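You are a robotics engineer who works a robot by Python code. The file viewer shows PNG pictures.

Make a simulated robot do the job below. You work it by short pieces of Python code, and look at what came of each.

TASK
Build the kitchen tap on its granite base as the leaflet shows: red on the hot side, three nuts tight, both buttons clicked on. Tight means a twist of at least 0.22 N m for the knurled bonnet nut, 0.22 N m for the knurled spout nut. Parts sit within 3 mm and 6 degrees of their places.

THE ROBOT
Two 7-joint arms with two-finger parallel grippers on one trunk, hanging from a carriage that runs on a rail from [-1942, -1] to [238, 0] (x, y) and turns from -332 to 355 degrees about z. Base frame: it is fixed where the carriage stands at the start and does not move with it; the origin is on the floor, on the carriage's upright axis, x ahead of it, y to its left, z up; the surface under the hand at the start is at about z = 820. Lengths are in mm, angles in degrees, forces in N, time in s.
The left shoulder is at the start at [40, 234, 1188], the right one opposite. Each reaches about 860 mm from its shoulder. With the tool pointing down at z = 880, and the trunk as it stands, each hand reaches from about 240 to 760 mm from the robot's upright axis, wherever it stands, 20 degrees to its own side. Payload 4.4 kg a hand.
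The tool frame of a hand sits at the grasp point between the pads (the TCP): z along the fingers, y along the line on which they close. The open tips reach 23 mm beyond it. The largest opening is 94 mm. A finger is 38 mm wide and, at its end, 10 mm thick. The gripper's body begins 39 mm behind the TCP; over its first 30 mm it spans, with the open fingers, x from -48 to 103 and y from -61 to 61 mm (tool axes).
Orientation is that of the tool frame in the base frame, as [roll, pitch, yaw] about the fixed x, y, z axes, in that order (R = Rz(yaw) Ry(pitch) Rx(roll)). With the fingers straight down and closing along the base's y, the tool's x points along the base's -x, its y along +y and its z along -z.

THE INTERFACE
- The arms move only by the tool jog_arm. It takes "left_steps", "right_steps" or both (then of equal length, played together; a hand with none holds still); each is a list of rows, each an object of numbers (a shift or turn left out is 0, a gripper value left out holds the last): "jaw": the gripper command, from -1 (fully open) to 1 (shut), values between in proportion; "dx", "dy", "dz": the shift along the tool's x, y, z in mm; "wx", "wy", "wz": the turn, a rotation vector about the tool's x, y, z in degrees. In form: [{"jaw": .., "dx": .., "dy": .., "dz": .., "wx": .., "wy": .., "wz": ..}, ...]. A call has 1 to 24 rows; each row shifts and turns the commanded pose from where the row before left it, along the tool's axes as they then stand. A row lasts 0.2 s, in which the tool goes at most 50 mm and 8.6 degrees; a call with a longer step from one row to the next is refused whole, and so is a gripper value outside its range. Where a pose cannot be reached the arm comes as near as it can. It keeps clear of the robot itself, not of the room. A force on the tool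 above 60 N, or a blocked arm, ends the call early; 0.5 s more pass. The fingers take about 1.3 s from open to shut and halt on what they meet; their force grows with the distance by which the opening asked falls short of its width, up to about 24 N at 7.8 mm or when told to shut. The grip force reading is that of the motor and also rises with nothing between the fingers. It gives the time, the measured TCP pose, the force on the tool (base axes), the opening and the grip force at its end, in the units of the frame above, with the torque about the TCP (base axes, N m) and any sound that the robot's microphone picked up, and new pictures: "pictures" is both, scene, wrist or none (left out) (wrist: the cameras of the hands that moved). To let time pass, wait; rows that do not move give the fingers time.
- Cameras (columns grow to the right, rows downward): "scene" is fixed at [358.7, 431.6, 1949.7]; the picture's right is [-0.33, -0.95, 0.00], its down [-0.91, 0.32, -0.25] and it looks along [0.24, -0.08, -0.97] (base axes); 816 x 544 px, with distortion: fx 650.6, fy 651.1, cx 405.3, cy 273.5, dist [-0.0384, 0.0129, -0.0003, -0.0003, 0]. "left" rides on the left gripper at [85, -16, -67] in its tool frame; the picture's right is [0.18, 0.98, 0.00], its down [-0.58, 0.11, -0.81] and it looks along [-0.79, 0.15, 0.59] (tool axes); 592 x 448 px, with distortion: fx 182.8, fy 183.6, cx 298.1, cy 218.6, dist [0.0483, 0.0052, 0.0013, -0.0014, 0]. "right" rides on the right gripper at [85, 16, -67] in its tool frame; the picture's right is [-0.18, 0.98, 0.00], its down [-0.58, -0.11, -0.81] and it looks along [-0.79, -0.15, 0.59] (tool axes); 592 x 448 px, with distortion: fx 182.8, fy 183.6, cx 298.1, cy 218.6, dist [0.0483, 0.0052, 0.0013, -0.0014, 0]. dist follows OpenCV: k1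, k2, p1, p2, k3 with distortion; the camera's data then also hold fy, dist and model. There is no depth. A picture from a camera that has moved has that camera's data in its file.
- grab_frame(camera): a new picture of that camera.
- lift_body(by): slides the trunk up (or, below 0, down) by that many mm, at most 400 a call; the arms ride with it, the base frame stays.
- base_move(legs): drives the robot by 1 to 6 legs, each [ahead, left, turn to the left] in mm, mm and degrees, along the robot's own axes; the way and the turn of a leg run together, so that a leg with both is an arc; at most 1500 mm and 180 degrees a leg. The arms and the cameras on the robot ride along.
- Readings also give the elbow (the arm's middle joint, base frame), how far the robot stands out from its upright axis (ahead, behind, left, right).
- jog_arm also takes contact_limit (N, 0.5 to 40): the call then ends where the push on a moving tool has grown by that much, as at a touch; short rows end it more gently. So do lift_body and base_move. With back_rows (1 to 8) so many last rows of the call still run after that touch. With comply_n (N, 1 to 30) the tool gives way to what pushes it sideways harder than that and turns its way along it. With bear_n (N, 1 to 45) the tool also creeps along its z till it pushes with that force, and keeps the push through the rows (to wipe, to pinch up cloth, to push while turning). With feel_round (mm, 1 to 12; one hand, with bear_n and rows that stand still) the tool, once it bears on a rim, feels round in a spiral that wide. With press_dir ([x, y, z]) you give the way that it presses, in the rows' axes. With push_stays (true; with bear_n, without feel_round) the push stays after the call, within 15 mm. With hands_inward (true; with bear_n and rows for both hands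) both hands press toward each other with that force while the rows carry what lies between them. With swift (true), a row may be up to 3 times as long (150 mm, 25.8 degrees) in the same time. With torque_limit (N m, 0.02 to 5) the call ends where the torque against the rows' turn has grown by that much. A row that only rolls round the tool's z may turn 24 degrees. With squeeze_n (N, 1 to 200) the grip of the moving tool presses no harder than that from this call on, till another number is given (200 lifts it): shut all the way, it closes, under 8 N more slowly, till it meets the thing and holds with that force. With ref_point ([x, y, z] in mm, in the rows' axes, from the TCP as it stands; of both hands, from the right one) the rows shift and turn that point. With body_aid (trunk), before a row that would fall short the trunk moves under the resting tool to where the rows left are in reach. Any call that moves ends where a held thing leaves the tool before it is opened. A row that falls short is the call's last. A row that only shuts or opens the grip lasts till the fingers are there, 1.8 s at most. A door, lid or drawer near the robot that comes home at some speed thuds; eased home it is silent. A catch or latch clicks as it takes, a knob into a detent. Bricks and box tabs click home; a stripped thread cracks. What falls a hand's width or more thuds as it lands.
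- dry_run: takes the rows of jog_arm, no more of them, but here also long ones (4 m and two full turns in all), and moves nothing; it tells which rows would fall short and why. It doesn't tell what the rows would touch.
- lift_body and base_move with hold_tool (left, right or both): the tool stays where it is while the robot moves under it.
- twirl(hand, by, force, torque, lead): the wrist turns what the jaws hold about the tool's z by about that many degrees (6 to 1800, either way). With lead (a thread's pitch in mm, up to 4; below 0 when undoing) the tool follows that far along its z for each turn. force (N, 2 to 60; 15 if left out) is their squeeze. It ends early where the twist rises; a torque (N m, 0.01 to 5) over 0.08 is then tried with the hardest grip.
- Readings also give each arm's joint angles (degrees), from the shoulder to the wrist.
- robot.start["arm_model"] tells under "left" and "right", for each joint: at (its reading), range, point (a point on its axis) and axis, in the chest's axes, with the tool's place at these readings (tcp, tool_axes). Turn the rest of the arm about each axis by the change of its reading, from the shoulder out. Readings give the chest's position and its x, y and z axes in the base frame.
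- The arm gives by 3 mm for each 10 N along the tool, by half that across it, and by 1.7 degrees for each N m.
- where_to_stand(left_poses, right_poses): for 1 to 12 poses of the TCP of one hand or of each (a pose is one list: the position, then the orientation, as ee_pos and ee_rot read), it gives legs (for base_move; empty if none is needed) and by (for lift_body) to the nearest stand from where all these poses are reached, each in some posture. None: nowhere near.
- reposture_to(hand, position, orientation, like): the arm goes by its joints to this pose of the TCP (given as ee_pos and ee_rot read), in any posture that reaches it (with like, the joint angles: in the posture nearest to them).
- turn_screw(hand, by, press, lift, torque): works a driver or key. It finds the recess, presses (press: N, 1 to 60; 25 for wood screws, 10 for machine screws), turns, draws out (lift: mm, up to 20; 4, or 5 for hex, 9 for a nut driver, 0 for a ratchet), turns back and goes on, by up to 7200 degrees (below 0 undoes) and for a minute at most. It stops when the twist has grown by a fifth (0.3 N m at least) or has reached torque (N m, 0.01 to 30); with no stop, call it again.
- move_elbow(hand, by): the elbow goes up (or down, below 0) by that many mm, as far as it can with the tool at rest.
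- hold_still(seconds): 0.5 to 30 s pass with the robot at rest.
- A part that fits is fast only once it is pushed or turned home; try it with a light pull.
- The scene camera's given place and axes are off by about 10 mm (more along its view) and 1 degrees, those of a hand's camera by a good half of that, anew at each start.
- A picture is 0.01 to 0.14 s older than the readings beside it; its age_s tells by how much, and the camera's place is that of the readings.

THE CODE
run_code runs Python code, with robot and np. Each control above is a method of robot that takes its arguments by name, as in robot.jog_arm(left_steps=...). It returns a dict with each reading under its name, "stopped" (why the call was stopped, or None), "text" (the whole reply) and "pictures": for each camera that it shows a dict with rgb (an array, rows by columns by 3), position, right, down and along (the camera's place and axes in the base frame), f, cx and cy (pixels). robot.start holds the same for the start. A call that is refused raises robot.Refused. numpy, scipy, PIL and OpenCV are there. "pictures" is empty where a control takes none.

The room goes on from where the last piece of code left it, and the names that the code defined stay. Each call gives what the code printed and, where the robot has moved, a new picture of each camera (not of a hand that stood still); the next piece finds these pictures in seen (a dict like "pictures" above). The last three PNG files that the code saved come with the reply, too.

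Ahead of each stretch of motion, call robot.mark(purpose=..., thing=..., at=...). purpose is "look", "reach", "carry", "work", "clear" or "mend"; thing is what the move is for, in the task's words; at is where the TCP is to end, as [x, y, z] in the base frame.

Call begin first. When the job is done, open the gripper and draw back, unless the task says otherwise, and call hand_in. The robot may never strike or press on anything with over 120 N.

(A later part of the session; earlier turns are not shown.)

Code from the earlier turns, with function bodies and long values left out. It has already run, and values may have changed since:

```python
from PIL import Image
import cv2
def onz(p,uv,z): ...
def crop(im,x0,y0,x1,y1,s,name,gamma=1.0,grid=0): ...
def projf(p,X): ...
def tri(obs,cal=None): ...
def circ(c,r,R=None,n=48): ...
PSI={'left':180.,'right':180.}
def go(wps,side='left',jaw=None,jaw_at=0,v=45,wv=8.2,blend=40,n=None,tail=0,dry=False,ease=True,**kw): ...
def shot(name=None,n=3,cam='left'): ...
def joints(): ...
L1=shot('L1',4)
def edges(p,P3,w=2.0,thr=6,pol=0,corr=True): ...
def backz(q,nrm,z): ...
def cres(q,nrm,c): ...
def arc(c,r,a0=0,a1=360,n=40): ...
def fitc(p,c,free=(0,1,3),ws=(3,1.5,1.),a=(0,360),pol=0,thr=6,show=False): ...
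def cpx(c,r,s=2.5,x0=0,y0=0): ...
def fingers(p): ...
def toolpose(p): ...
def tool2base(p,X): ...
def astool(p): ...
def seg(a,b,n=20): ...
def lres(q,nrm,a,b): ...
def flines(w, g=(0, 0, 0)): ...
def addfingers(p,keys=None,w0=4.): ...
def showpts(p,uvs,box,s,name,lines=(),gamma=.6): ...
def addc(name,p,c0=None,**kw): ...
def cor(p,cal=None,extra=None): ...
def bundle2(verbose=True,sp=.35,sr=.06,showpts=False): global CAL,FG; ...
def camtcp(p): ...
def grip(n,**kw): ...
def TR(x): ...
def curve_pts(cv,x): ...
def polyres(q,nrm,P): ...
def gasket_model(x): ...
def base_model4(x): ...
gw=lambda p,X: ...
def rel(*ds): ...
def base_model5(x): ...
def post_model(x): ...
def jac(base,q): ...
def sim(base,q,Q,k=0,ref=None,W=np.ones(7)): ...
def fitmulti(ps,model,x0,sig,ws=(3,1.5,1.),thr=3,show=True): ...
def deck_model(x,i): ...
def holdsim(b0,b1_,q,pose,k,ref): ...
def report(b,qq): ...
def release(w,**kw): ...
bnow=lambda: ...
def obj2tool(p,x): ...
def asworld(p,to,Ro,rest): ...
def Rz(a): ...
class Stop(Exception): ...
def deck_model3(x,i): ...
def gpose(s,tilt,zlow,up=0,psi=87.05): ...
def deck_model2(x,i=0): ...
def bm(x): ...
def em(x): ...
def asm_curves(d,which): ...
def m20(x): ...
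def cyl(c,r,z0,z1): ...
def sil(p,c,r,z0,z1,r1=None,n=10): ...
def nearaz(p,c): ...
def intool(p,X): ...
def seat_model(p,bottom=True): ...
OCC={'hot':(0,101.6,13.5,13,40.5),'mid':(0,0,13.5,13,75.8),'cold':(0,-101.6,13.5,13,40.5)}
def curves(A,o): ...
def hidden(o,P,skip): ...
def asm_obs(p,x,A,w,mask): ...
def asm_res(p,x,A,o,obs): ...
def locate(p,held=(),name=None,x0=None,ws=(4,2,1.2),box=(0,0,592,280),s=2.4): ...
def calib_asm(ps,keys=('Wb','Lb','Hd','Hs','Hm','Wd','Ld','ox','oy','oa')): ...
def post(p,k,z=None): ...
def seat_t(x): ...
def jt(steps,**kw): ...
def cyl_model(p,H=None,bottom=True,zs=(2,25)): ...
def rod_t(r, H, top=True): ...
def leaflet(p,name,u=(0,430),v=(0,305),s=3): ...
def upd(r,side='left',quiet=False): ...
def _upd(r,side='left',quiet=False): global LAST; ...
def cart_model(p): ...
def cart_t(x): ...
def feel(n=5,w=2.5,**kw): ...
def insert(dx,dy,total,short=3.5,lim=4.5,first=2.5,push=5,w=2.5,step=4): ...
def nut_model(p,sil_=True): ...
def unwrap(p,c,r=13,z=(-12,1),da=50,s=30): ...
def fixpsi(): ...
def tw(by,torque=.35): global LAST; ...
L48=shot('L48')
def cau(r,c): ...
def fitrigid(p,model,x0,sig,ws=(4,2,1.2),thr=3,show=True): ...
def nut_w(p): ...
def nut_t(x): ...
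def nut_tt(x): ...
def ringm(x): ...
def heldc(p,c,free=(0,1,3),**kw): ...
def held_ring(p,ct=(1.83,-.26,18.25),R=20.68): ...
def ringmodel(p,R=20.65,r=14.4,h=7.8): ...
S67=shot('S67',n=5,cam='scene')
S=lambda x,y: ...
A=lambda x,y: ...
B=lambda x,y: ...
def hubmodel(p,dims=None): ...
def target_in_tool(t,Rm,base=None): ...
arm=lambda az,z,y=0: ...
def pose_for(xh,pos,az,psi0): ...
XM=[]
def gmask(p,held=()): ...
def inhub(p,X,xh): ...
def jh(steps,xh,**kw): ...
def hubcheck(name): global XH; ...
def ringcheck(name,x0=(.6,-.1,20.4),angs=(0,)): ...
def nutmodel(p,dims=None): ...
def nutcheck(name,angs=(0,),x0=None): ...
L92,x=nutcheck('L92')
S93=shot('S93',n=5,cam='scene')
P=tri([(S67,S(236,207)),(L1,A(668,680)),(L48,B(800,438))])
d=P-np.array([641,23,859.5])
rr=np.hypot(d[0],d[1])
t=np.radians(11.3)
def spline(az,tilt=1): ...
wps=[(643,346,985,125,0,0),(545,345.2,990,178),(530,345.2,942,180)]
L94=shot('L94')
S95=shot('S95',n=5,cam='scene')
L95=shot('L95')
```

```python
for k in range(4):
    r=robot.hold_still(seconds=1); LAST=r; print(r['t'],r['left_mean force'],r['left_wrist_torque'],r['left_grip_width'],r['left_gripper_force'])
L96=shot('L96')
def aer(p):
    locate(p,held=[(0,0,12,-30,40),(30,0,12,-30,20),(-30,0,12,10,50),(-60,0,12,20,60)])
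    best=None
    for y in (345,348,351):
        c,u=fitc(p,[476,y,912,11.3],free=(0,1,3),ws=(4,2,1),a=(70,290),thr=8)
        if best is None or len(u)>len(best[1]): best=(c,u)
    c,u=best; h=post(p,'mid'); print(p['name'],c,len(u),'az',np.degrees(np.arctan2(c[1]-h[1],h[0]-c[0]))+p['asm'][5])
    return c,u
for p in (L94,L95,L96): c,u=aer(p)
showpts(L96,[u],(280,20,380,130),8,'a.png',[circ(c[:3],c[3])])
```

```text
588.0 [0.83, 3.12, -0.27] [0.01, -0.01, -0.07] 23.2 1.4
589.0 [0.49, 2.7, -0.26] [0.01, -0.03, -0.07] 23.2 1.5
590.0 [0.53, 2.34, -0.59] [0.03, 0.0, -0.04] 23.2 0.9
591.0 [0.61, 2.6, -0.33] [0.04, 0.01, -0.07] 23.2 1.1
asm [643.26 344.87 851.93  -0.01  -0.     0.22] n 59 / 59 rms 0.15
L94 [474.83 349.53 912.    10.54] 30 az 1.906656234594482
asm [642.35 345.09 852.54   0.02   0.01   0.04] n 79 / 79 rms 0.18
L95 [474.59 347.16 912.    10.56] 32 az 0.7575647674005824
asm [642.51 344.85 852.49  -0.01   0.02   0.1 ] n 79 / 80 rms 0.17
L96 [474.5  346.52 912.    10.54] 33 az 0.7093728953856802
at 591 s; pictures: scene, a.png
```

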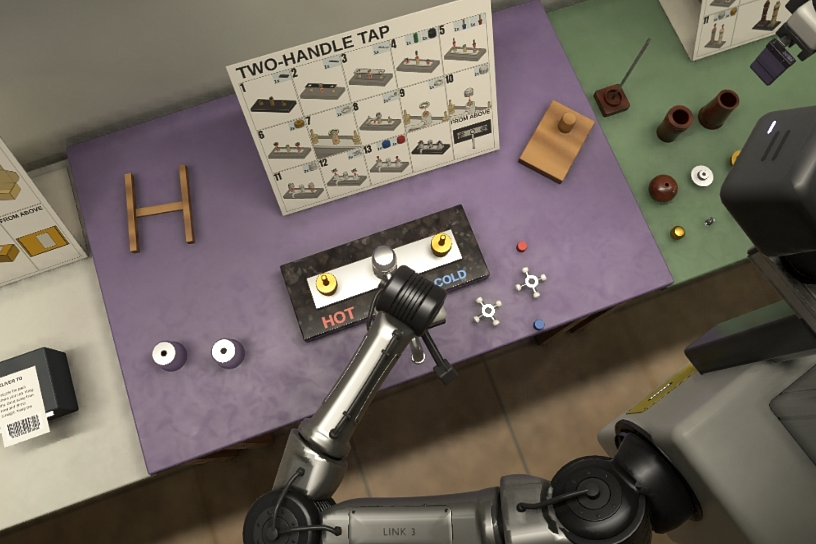

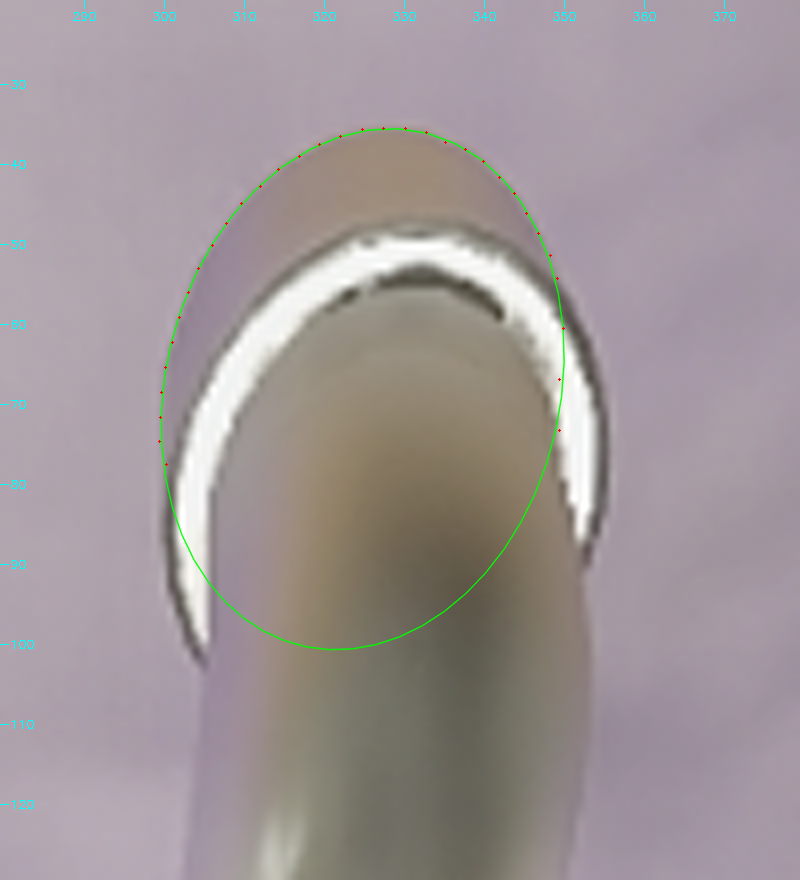

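```python
release(36)
L97=shot('L97'); c,u=aer(L97)
S97=shot('S97',n=5,cam='scene')
showpts(S97,[],(390,320,450,380),12,'a.png',spline(180)+[circ([643.7-168,345,915],11.5)])
```

```text
t 591.8 [528.4 343.9 942.6 180.2  -0.2  -0.3] F [0.2, -0.3, -0.9] T [0.01, 0.0, -0.02] w 36.2 gf 0.0 | stop:  | 
asm [643.3  345.14 851.94  -0.01  -0.01   0.08] n 61 / 61 rms 0.13
L97 [478.64 349.71 912.    11.45] 36 az 1.7012508640558113
at 592 s; pictures: scene, left, a.png
```

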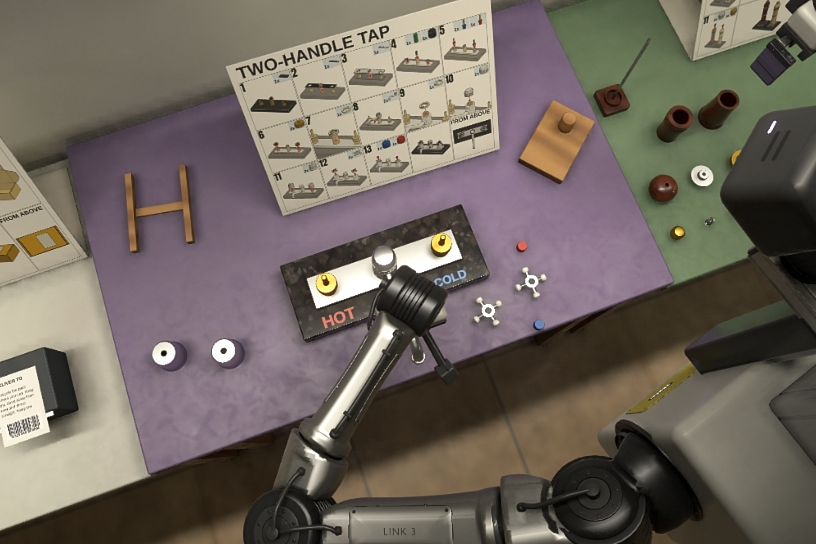

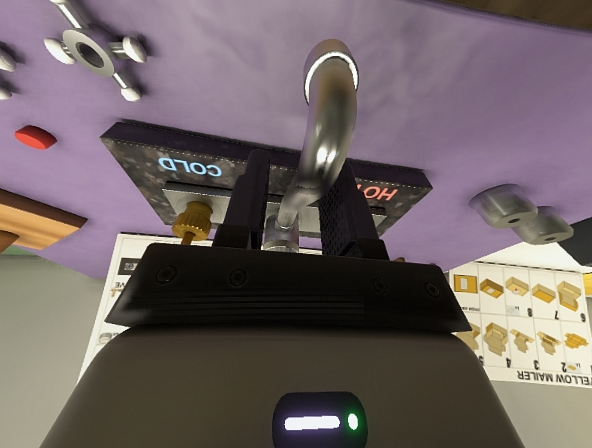

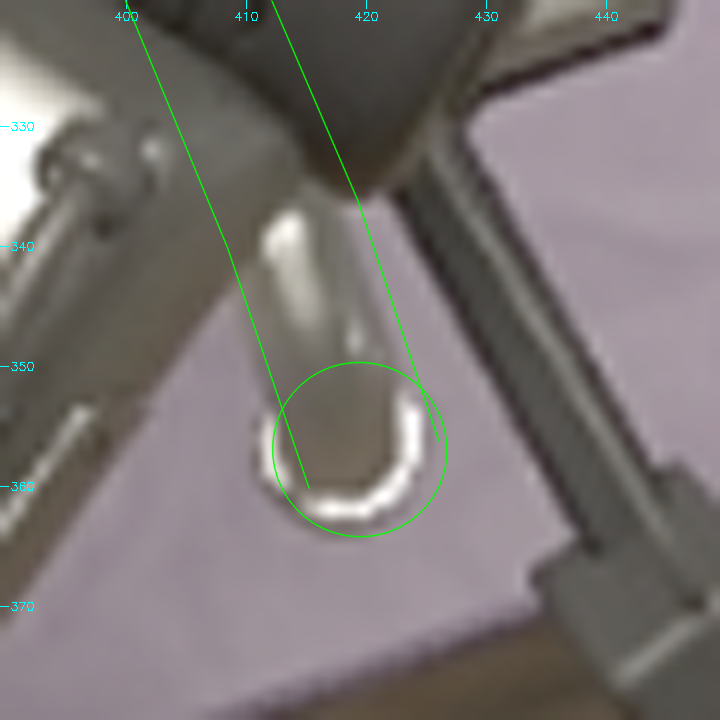

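```python
j=lambda w:1-w/47.
r=upd(robot.jog_arm(left_steps=[{'jaw':j(27)},{'jaw':j(23)},{'dy':-1.1},{'dy':-1.1},{'dy':-1.1},{'dy':-1.1},{'dx':0},{'dx':0}],squeeze_n=12))
print(r.get('left_mean force'))
S98=shot('S98',n=5,cam='scene')
showpts(S98,[],(390,320,450,380),12,'a.png',spline(180)+[circ([643.7-168,345,915],11.5)])
```

```text
t 594.0 [527.6 343.2 941.7 180.1  -0.   -0.4] F [-3.3, 4.7, 0.2] T [0.05, 0.04, -0.04] w 23.3 gf 1.4 | stop:  | 
[-2.15, 4.27, 0.12]
at 594 s; pictures: scene, left, a.png
```

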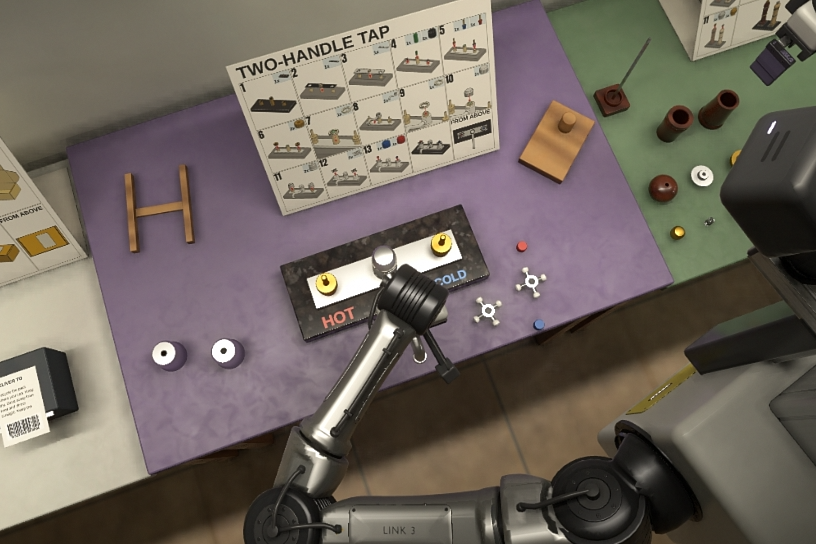

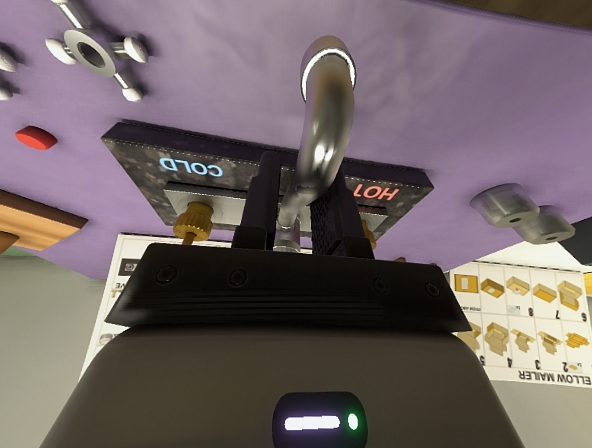

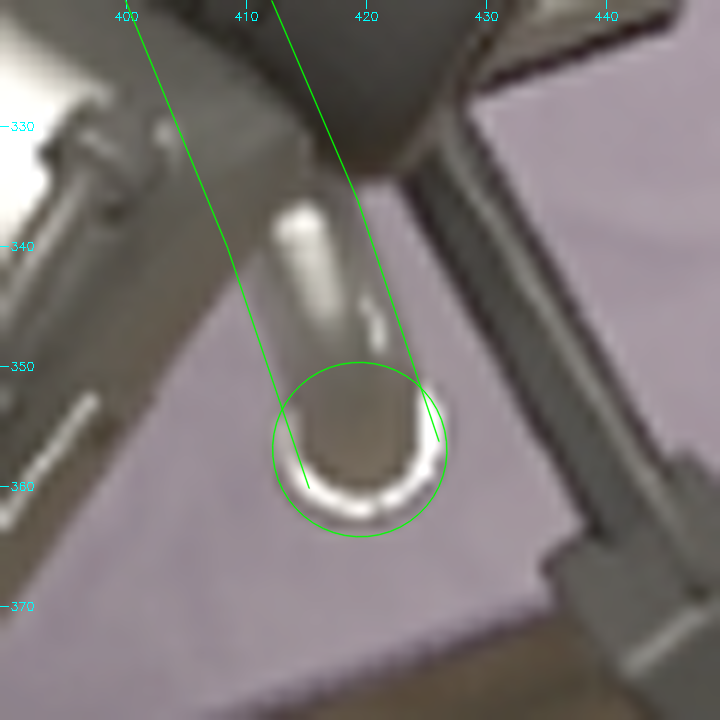

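```python
release(36)
S99=shot('S99',n=5,cam='scene')
showpts(S99,[],(390,320,450,380),12,'c.png',spline(180)+[circ([643.7-168,345,915],11.5)])
robot.mark(purpose='reach',thing='spout nut',at=[643.3,345.2,945])
wps=[(535,344,985,180,0,0),(638,345.2,990,180),(643.3,345.2,946,180)]
go(wps,jaw=54,jaw_at=1,blend=[18,22],v=35); joints()
XN=np.array([0,0,3.,0,0])
L100,x=nutcheck('L100')
```

```text
t 595.3 [528.6 341.3 942.3 180.1  -0.1  -0.4] F [1.1, 0.6, -0.4] T [0.0, 0.01, 0.0] w 36.6 gf 0.0 | stop:  | 
t 597.2 [645.3 343.9 946.6 180.1   0.1   0.1] F [-0.8, -1.0, -0.8] T [0.0, 0.01, 0.03] w 53.6 gf 0.0 | stop:  | 
[63.2, 46.6, -67.2, 110.6, 74.0, -98.6, 44.2] elbow [394.1, 546.8, 1068.1] chest [233.9, -0.4, 1182.9] [237.6, -1.2, 14.8]
asm [643.65 345.37 850.38   0.07  -0.03  -0.03] n 104 / 104 rms 0.18
post [ 1.39  3.34 19.62]
rigid [ 1.18  3.12  4.14  0.19 -0.07] n 81 / 81 rms 0.19
nut top above post 15.476136679763389
at 597 s; pictures: scene, left, c.png, b.png, a.png
```

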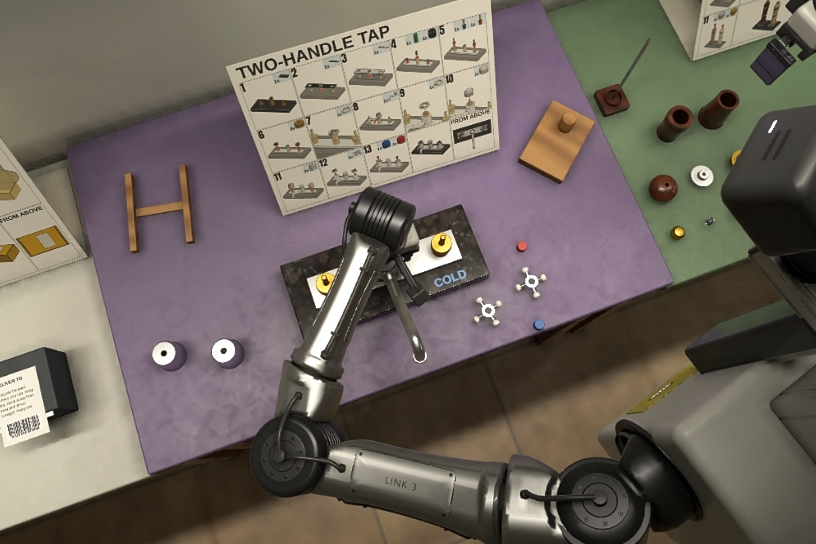

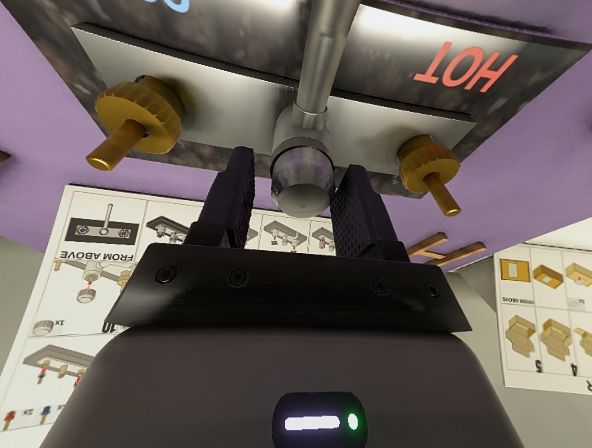

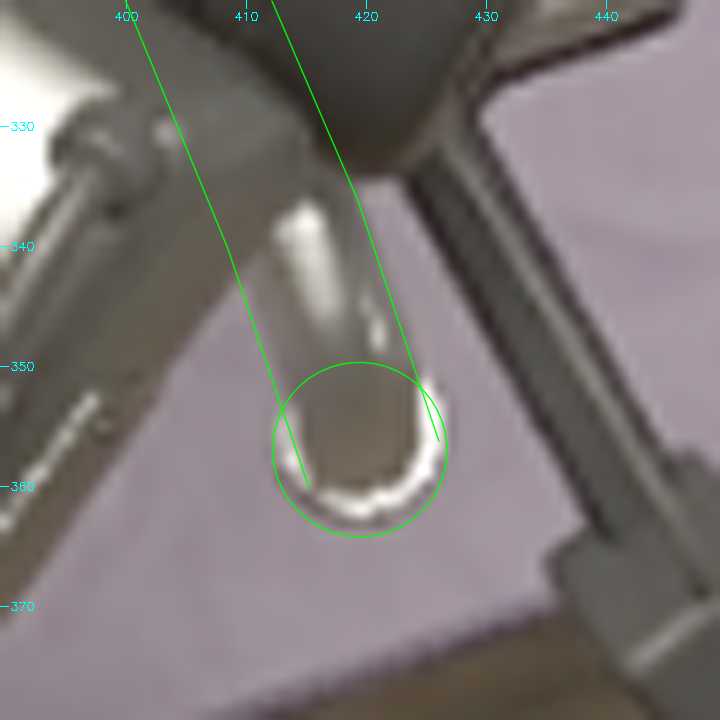

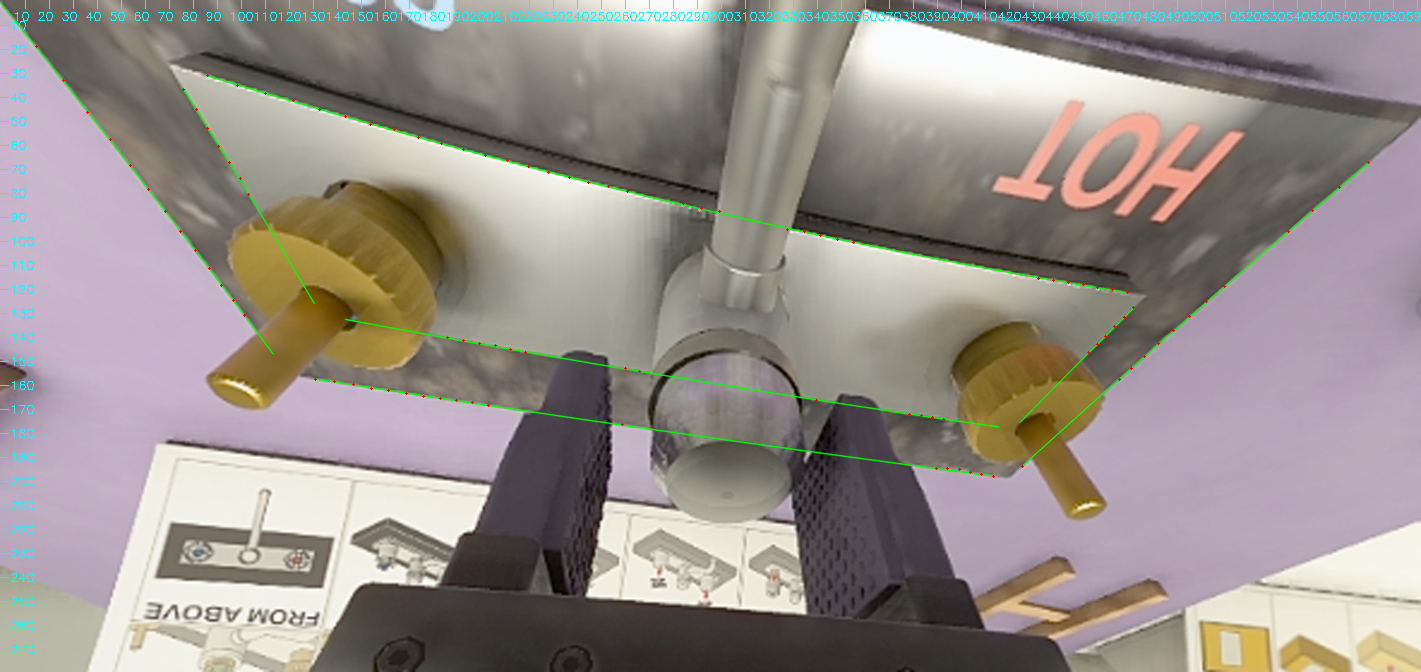

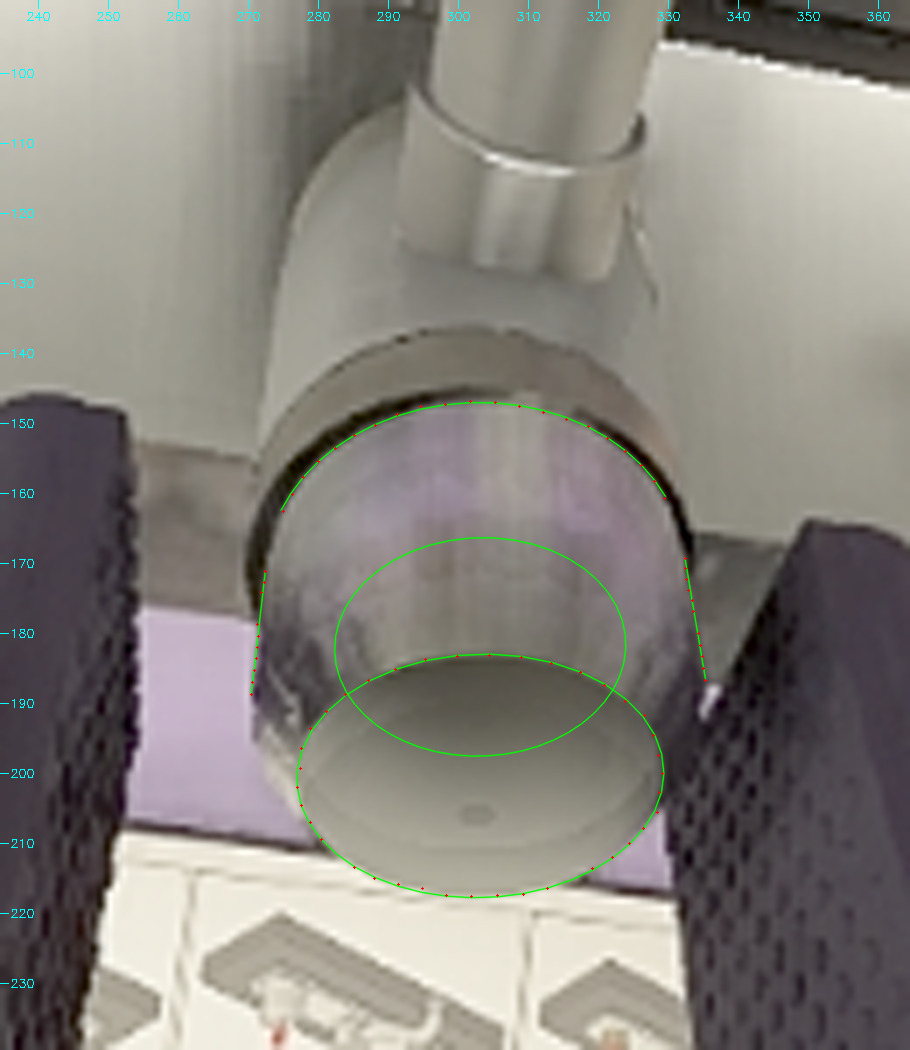

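```python
robot.mark(purpose='work',thing='spout nut',at=[643.7,345.3,945])
upd(robot.jog_arm(left_steps=[{'dx':1.1,'dy':3.0,'dz':1.5},{'jaw':1}],squeeze_n=200))
L101=shot('L101')
ang=0
for k in range(4):
    r=robot.jog_arm(left_steps=[{'wz':1.5},{'wz':1.5}],torque_limit=.45); ang+=3; PSI['left']=180-ang; _upd(r)
    if r['stopped'] or r['left_wrist_torque'][2]>.42: break
L102=shot('L102')
S102=shot('S102',n=5,cam='scene')
showpts(S102,[],(390,320,450,380),12,'c.png',spline(180)+[circ([643.7-168,345,915],11.5)])
```

```text
t 598.6 [643.8 345.  944.4 180.    0.1   0.2] F [-2.0, -1.7, 0.0] T [-0.07, 0.12, -0.02] w 37.1 gf 23.9 | stop:  | 
t 599.4 [642.4 344.9 945.7 177.6   0.2   0.3] F [-1.1, -2.9, 0.8] T [0.06, -0.01, 0.27] w 37.3 gf 24.3 | stop:  | 
t 600.1 [642.3 344.8 945.7 174.4   0.1   0.4] F [1.0, -4.1, -0.2] T [0.02, 0.01, 0.24] w 37.4 gf 24.3 | stop:  | 
t 600.6 [642.  344.9 945.7 171.7  -0.    0.4] F [0.1, -2.4, 0.0] T [0.05, -0.02, 0.24] w 37.3 gf 24.1 | stop:  | 
t 601.3 [642.1 344.8 945.6 168.3   0.1   0.4] F [0.7, -3.6, -0.4] T [0.05, 0.0, 0.13] w 37.2 gf 23.4 | stop:  |
at 601 s; pictures: scene, left, c.png
```

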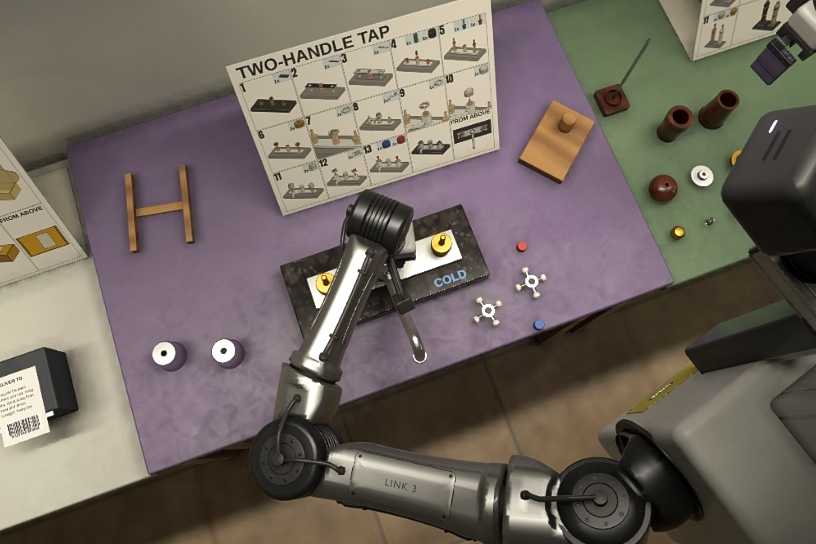

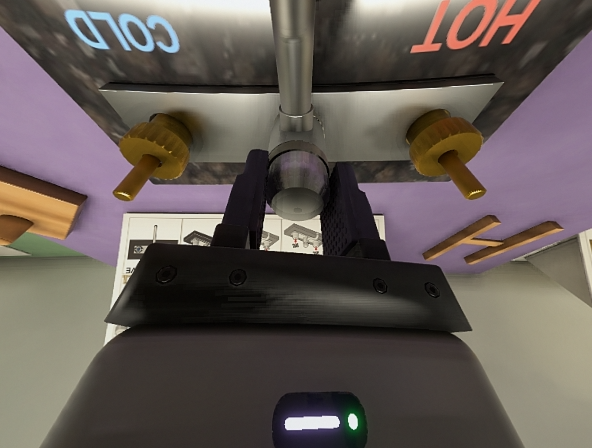

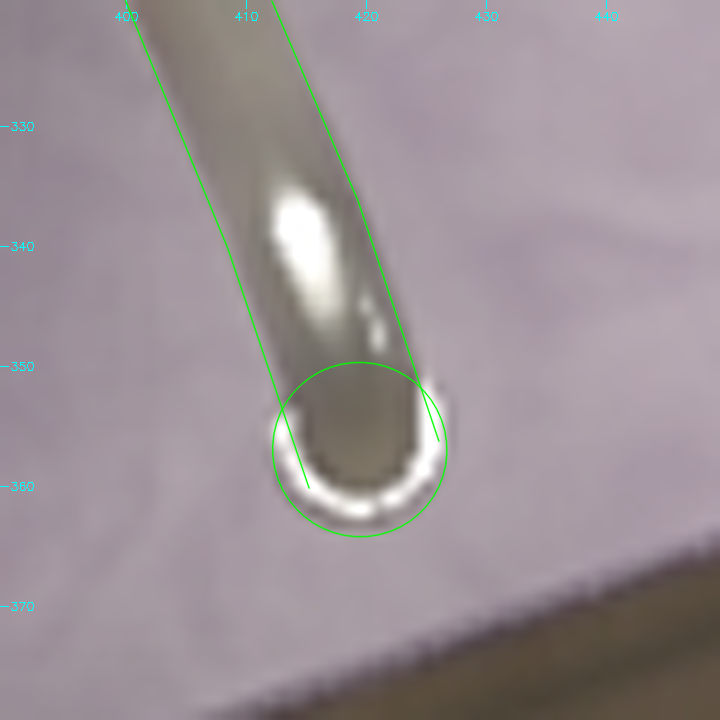

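```python
def unwrap(p,c,R,z0,z1,a0,a1,s=8):
    A_,Z_=np.meshgrid(np.radians(np.arange(a0,a1,1/s)),np.linspace(z1,z0,160)); P=np.stack([c[0]+R*np.cos(A_),c[1]+R*np.sin(A_),Z_],-1)
    uv=projf(cor(p),P).astype(np.float32); return cv2.remap(p['rgb'],uv[...,0],uv[...,1],cv2.INTER_CUBIC)
ims=[]
for p in (L100,L101,L102):
    locate(p,held=[(0,0,20,2,28)]); m=post(p,'mid')
    ims.append(unwrap(p,m,19.2,m[2]-10,m[2]+14,110,250))
im=np.vstack(ims).astype(float); im=np.clip((im-im.mean())*2.2+128,0,255).astype(np.uint8); Image.fromarray(im).save('a.png')
crop(L101,250,130,350,230,9,'b.png',.7); crop(L102,250,130,350,230,9,'c.png',.7)
```

```text
asm [643.65 345.36 850.38   0.07  -0.03  -0.03] n 119 / 119 rms 0.18
asm [643.99 346.4  850.18   0.     0.01   0.03] n 123 / 123 rms 0.14
asm [643.54 345.09 851.91  -0.4    0.02  -0.07] n 120 / 121 rms 0.19
at 601 s; pictures: a.png, b.png, c.png
```

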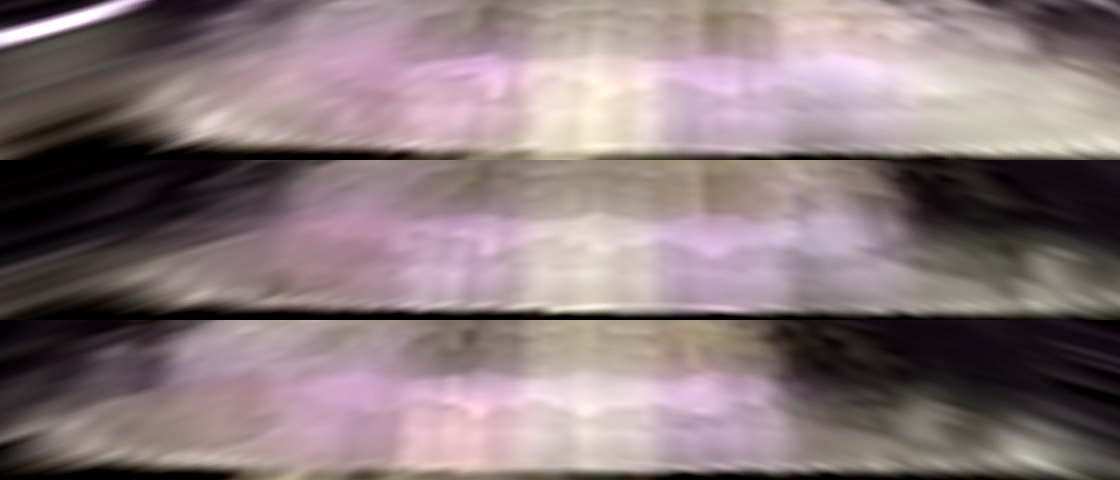

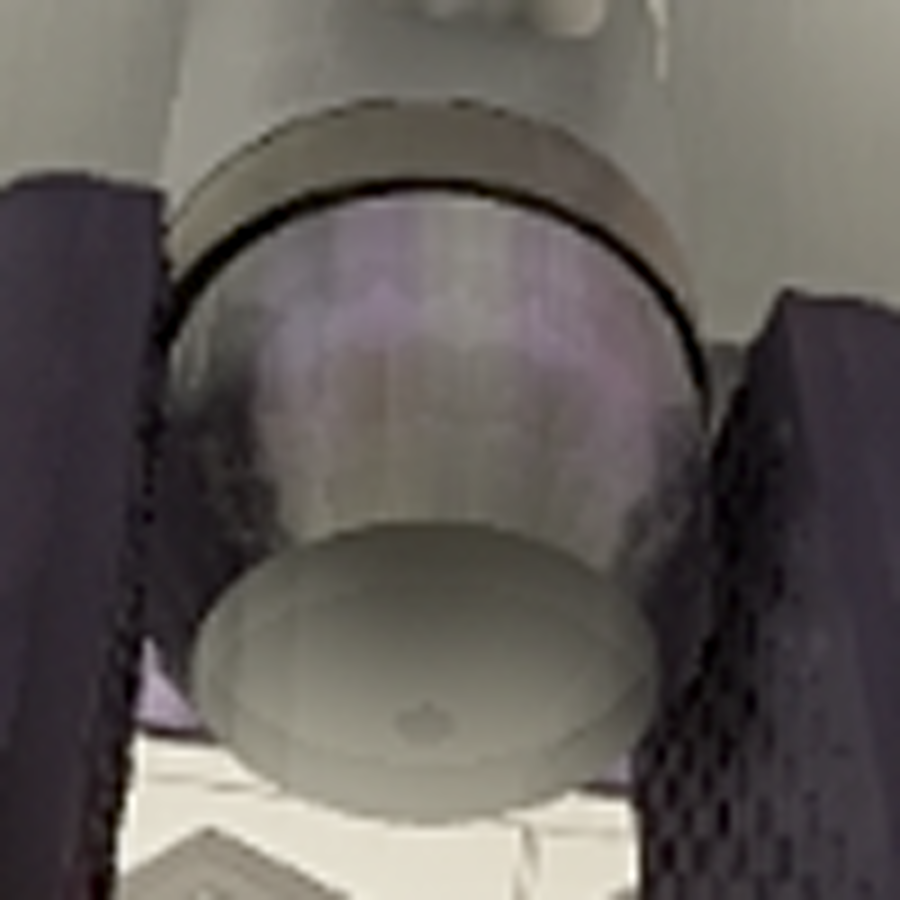

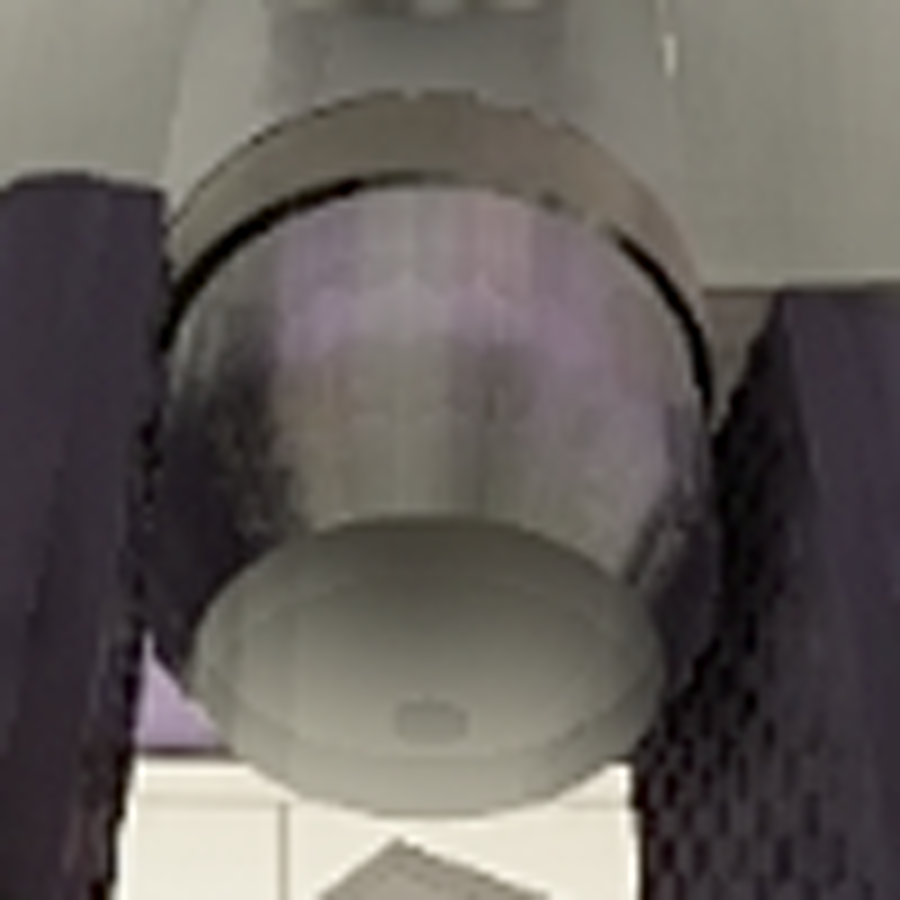

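```python
r=robot.jog_arm(left_steps=[{'wz':4}]*6,torque_limit=.28); PSI['left']=155; _upd(r)
L103=shot('L103')
ims=[]
for p in (L101,L102,L103):
    locate(p,held=[(0,0,20,2,28)]); m=post(p,'mid')
    ims.append(unwrap(p,m,19.2,m[2]-10,m[2]+14,90,230))
im=np.vstack(ims).astype(float); im=np.clip((im-im.mean())*2.2+128,0,255).astype(np.uint8); Image.fromarray(im).save('a.png')
S103=shot('S103',n=5,cam='scene')
showpts(S103,[],(390,320,450,380),12,'c.png',spline(180)+[circ([643.7-168,345,915],11.5)])
```

```text
t 602.2 [641.9 344.9 945.6 162.1   0.2   0.3] F [0.2, -1.3, 0.4] T [0.07, 0.02, -0.34] w 37.0 gf 23.6 | stop: stopped in row 3 (left hand): the torque grew by the amount asked | 
asm [643.99 346.4  850.18   0.     0.01   0.03] n 123 / 123 rms 0.14
asm [643.54 345.09 851.91  -0.4    0.02  -0.07] n 120 / 121 rms 0.19
asm [642.74 345.1  850.83  -0.1    0.03  -0.04] n 124 / 125 rms 0.18
at 602 s; pictures: scene, left, a.png, c.png
```

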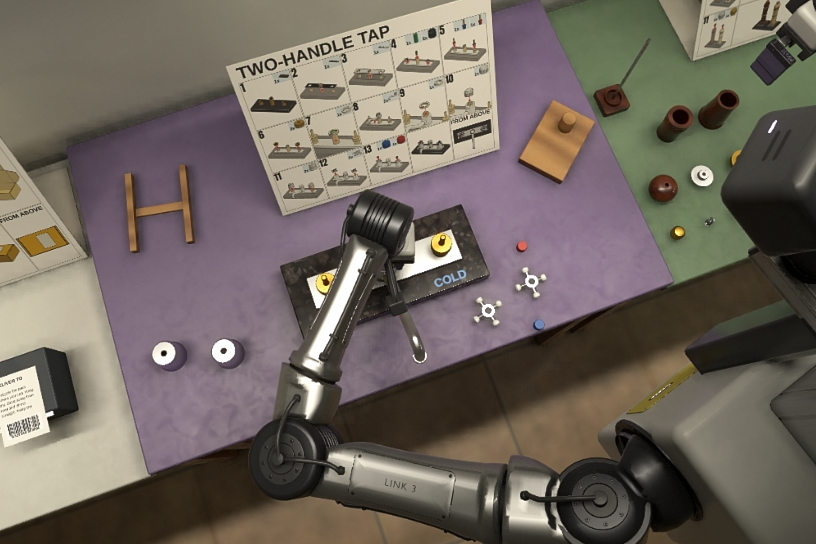

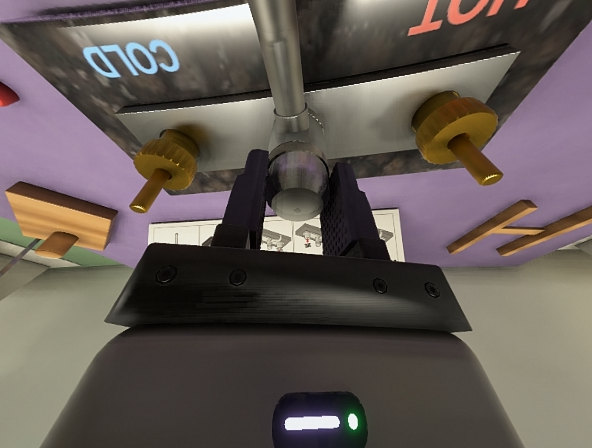

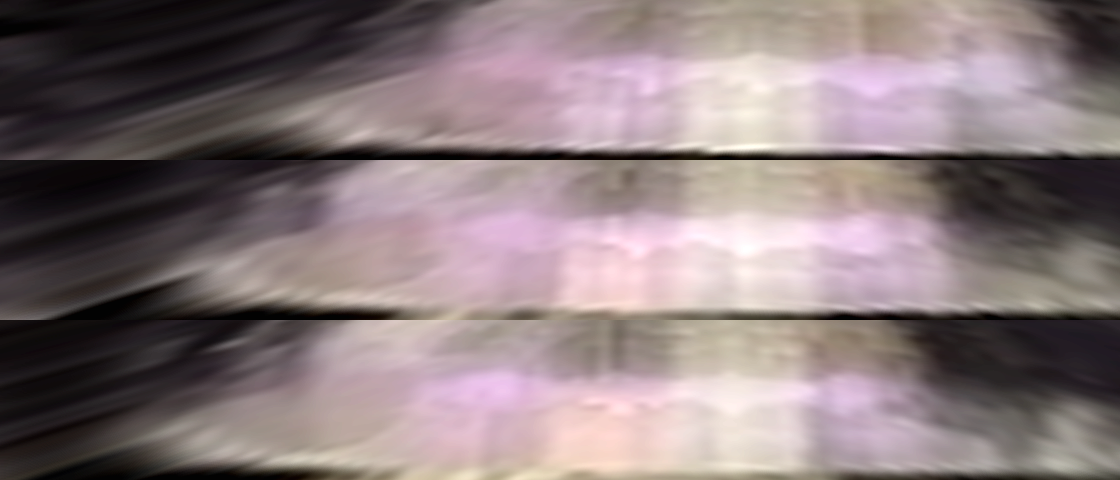

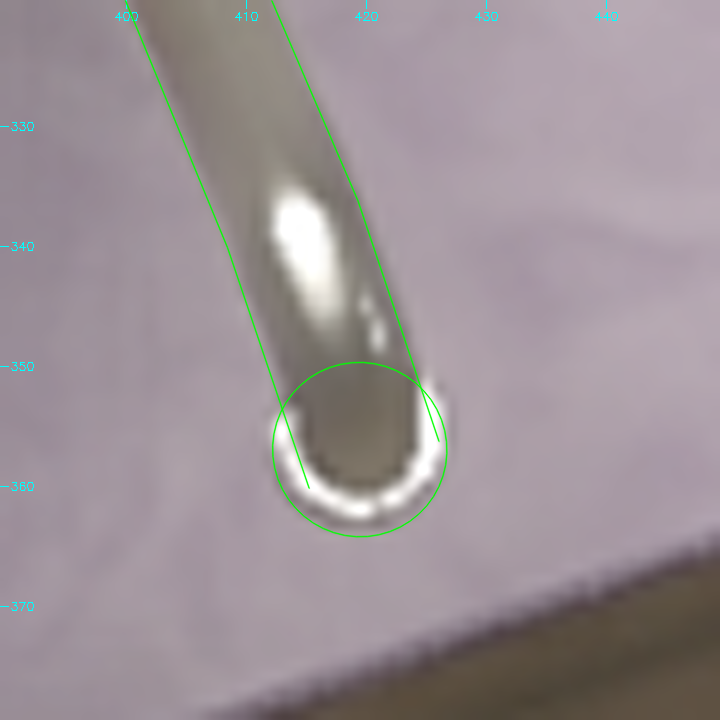

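```python
robot.mark(purpose='clear',thing='spout nut',at=[642,345,946])
upd(robot.jog_arm(left_steps=[{'wz':1.3},{'wz':.5,'jaw':j(54)},{'jaw':j(54)}]))
L104=shot('L104')
ims=[]
for p in (L101,L103,L104):
    locate(p,held=[(0,0,20,2,28)]); m=post(p,'mid')
    ims.append(unwrap(p,m,19.2,m[2]-10,m[2]+14,90,230))
im=np.vstack(ims).astype(float); im=np.clip((im-im.mean())*2.2+128,0,255).astype(np.uint8); Image.fromarray(im).save('a.png')
crop(S103,135,320,260,390,9,'b.png',.8)
crop(L92,10,145,125,225,9,'c.png',.8)
```

```text
t 603.1 [641.4 347.  945.2 161.3   0.1   0.2] F [0.7, -0.4, 0.1] T [-0.03, -0.05, -0.01] w 53.9 gf 0.1 | stop:  | 
asm [643.99 346.4  850.18   0.     0.01   0.03] n 123 / 123 rms 0.14
asm [642.74 345.1  850.83  -0.1    0.03  -0.04] n 124 / 125 rms 0.18
asm [644.99 345.44 851.32  -0.07  -0.01  -0.01] n 114 / 114 rms 0.16
at 603 s; pictures: scene, left, a.png, b.png, c.png
```

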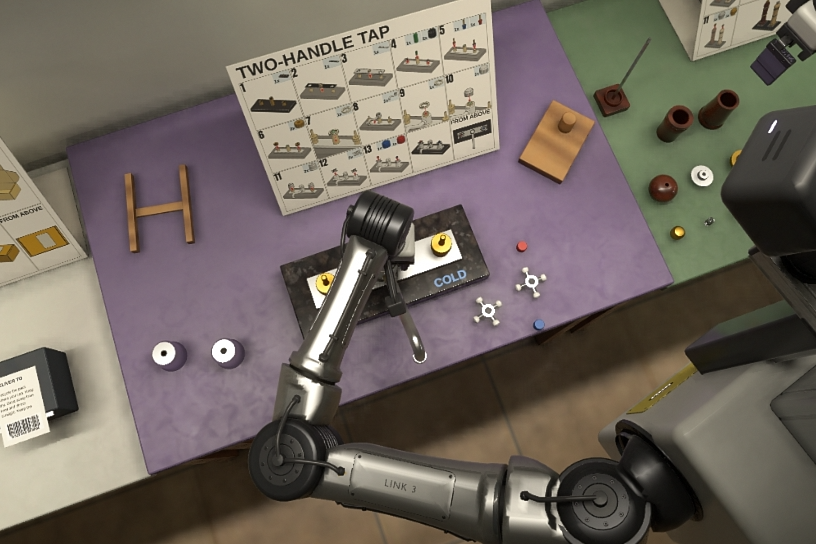

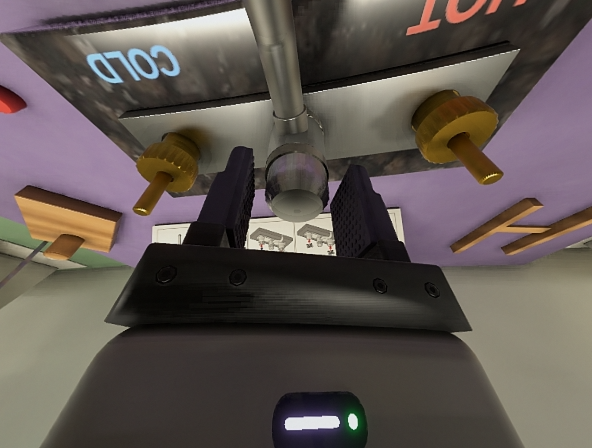

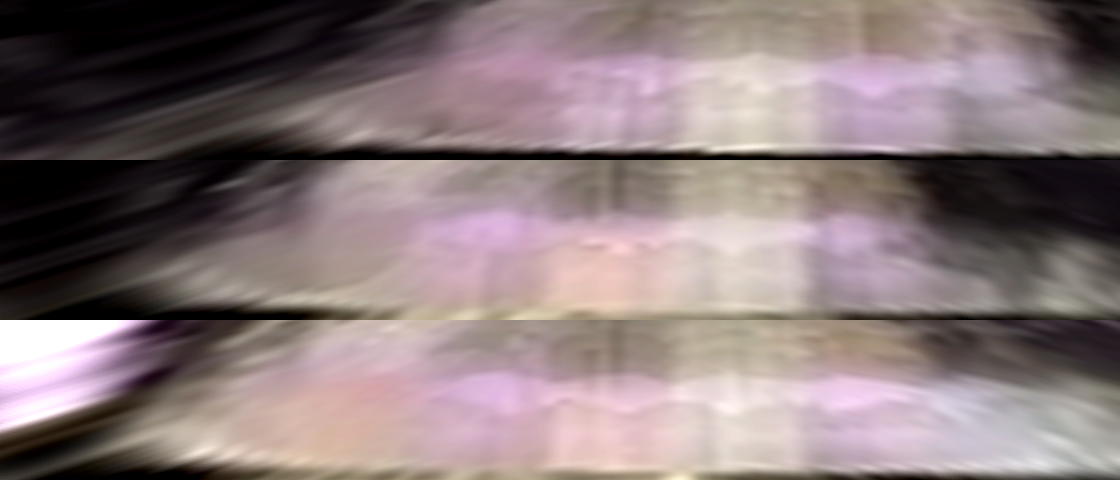

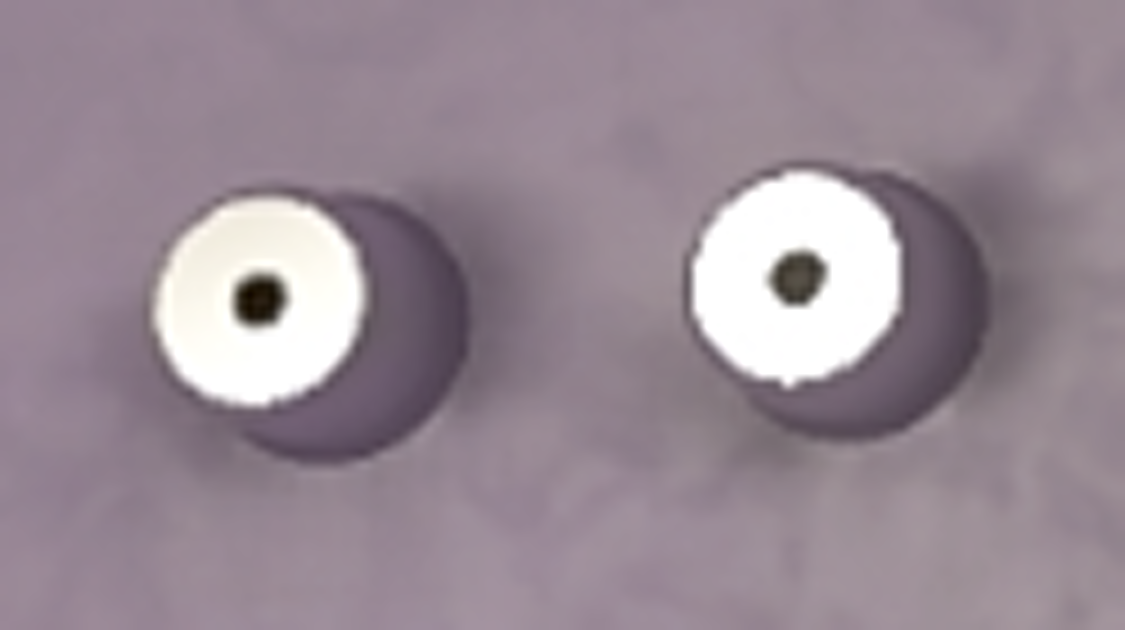

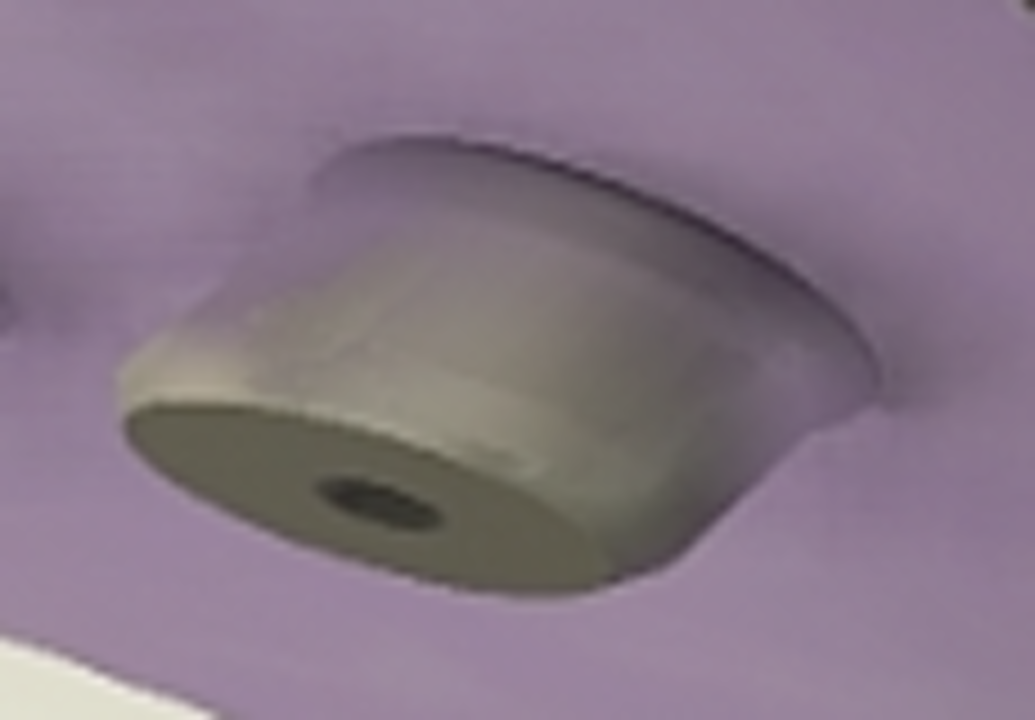

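```python
Bs=lambda x,y:(135+x/9-.445,320+y/9-.445)
b2=tri([(S103,Bs(798,277)),(L92,(10+381/9-.445,145+504/9-.445)),(L94,(517,219.5))]); print(b2)
b1=tri([(S103,Bs(259,299)),(L94,(553,237.8))]); print(b1, onz(cor(S103),Bs(259,299),b2[2]))
wps=[(642,347,990,163,0,0),(606,600,975,178),(b2[0],b2[1],935,180),(b2[0],b2[1],896,180)]
go(wps,jaw=64,jaw_at=2,blend=[18,50,25],v=40,dry=True)
```

```text
[601.73 645.49 860.95]
[630.85 740.03 862.76] [631.77 740.39 860.95]
12 rows: every row is in reach
at 603 s; pictures: scene
```

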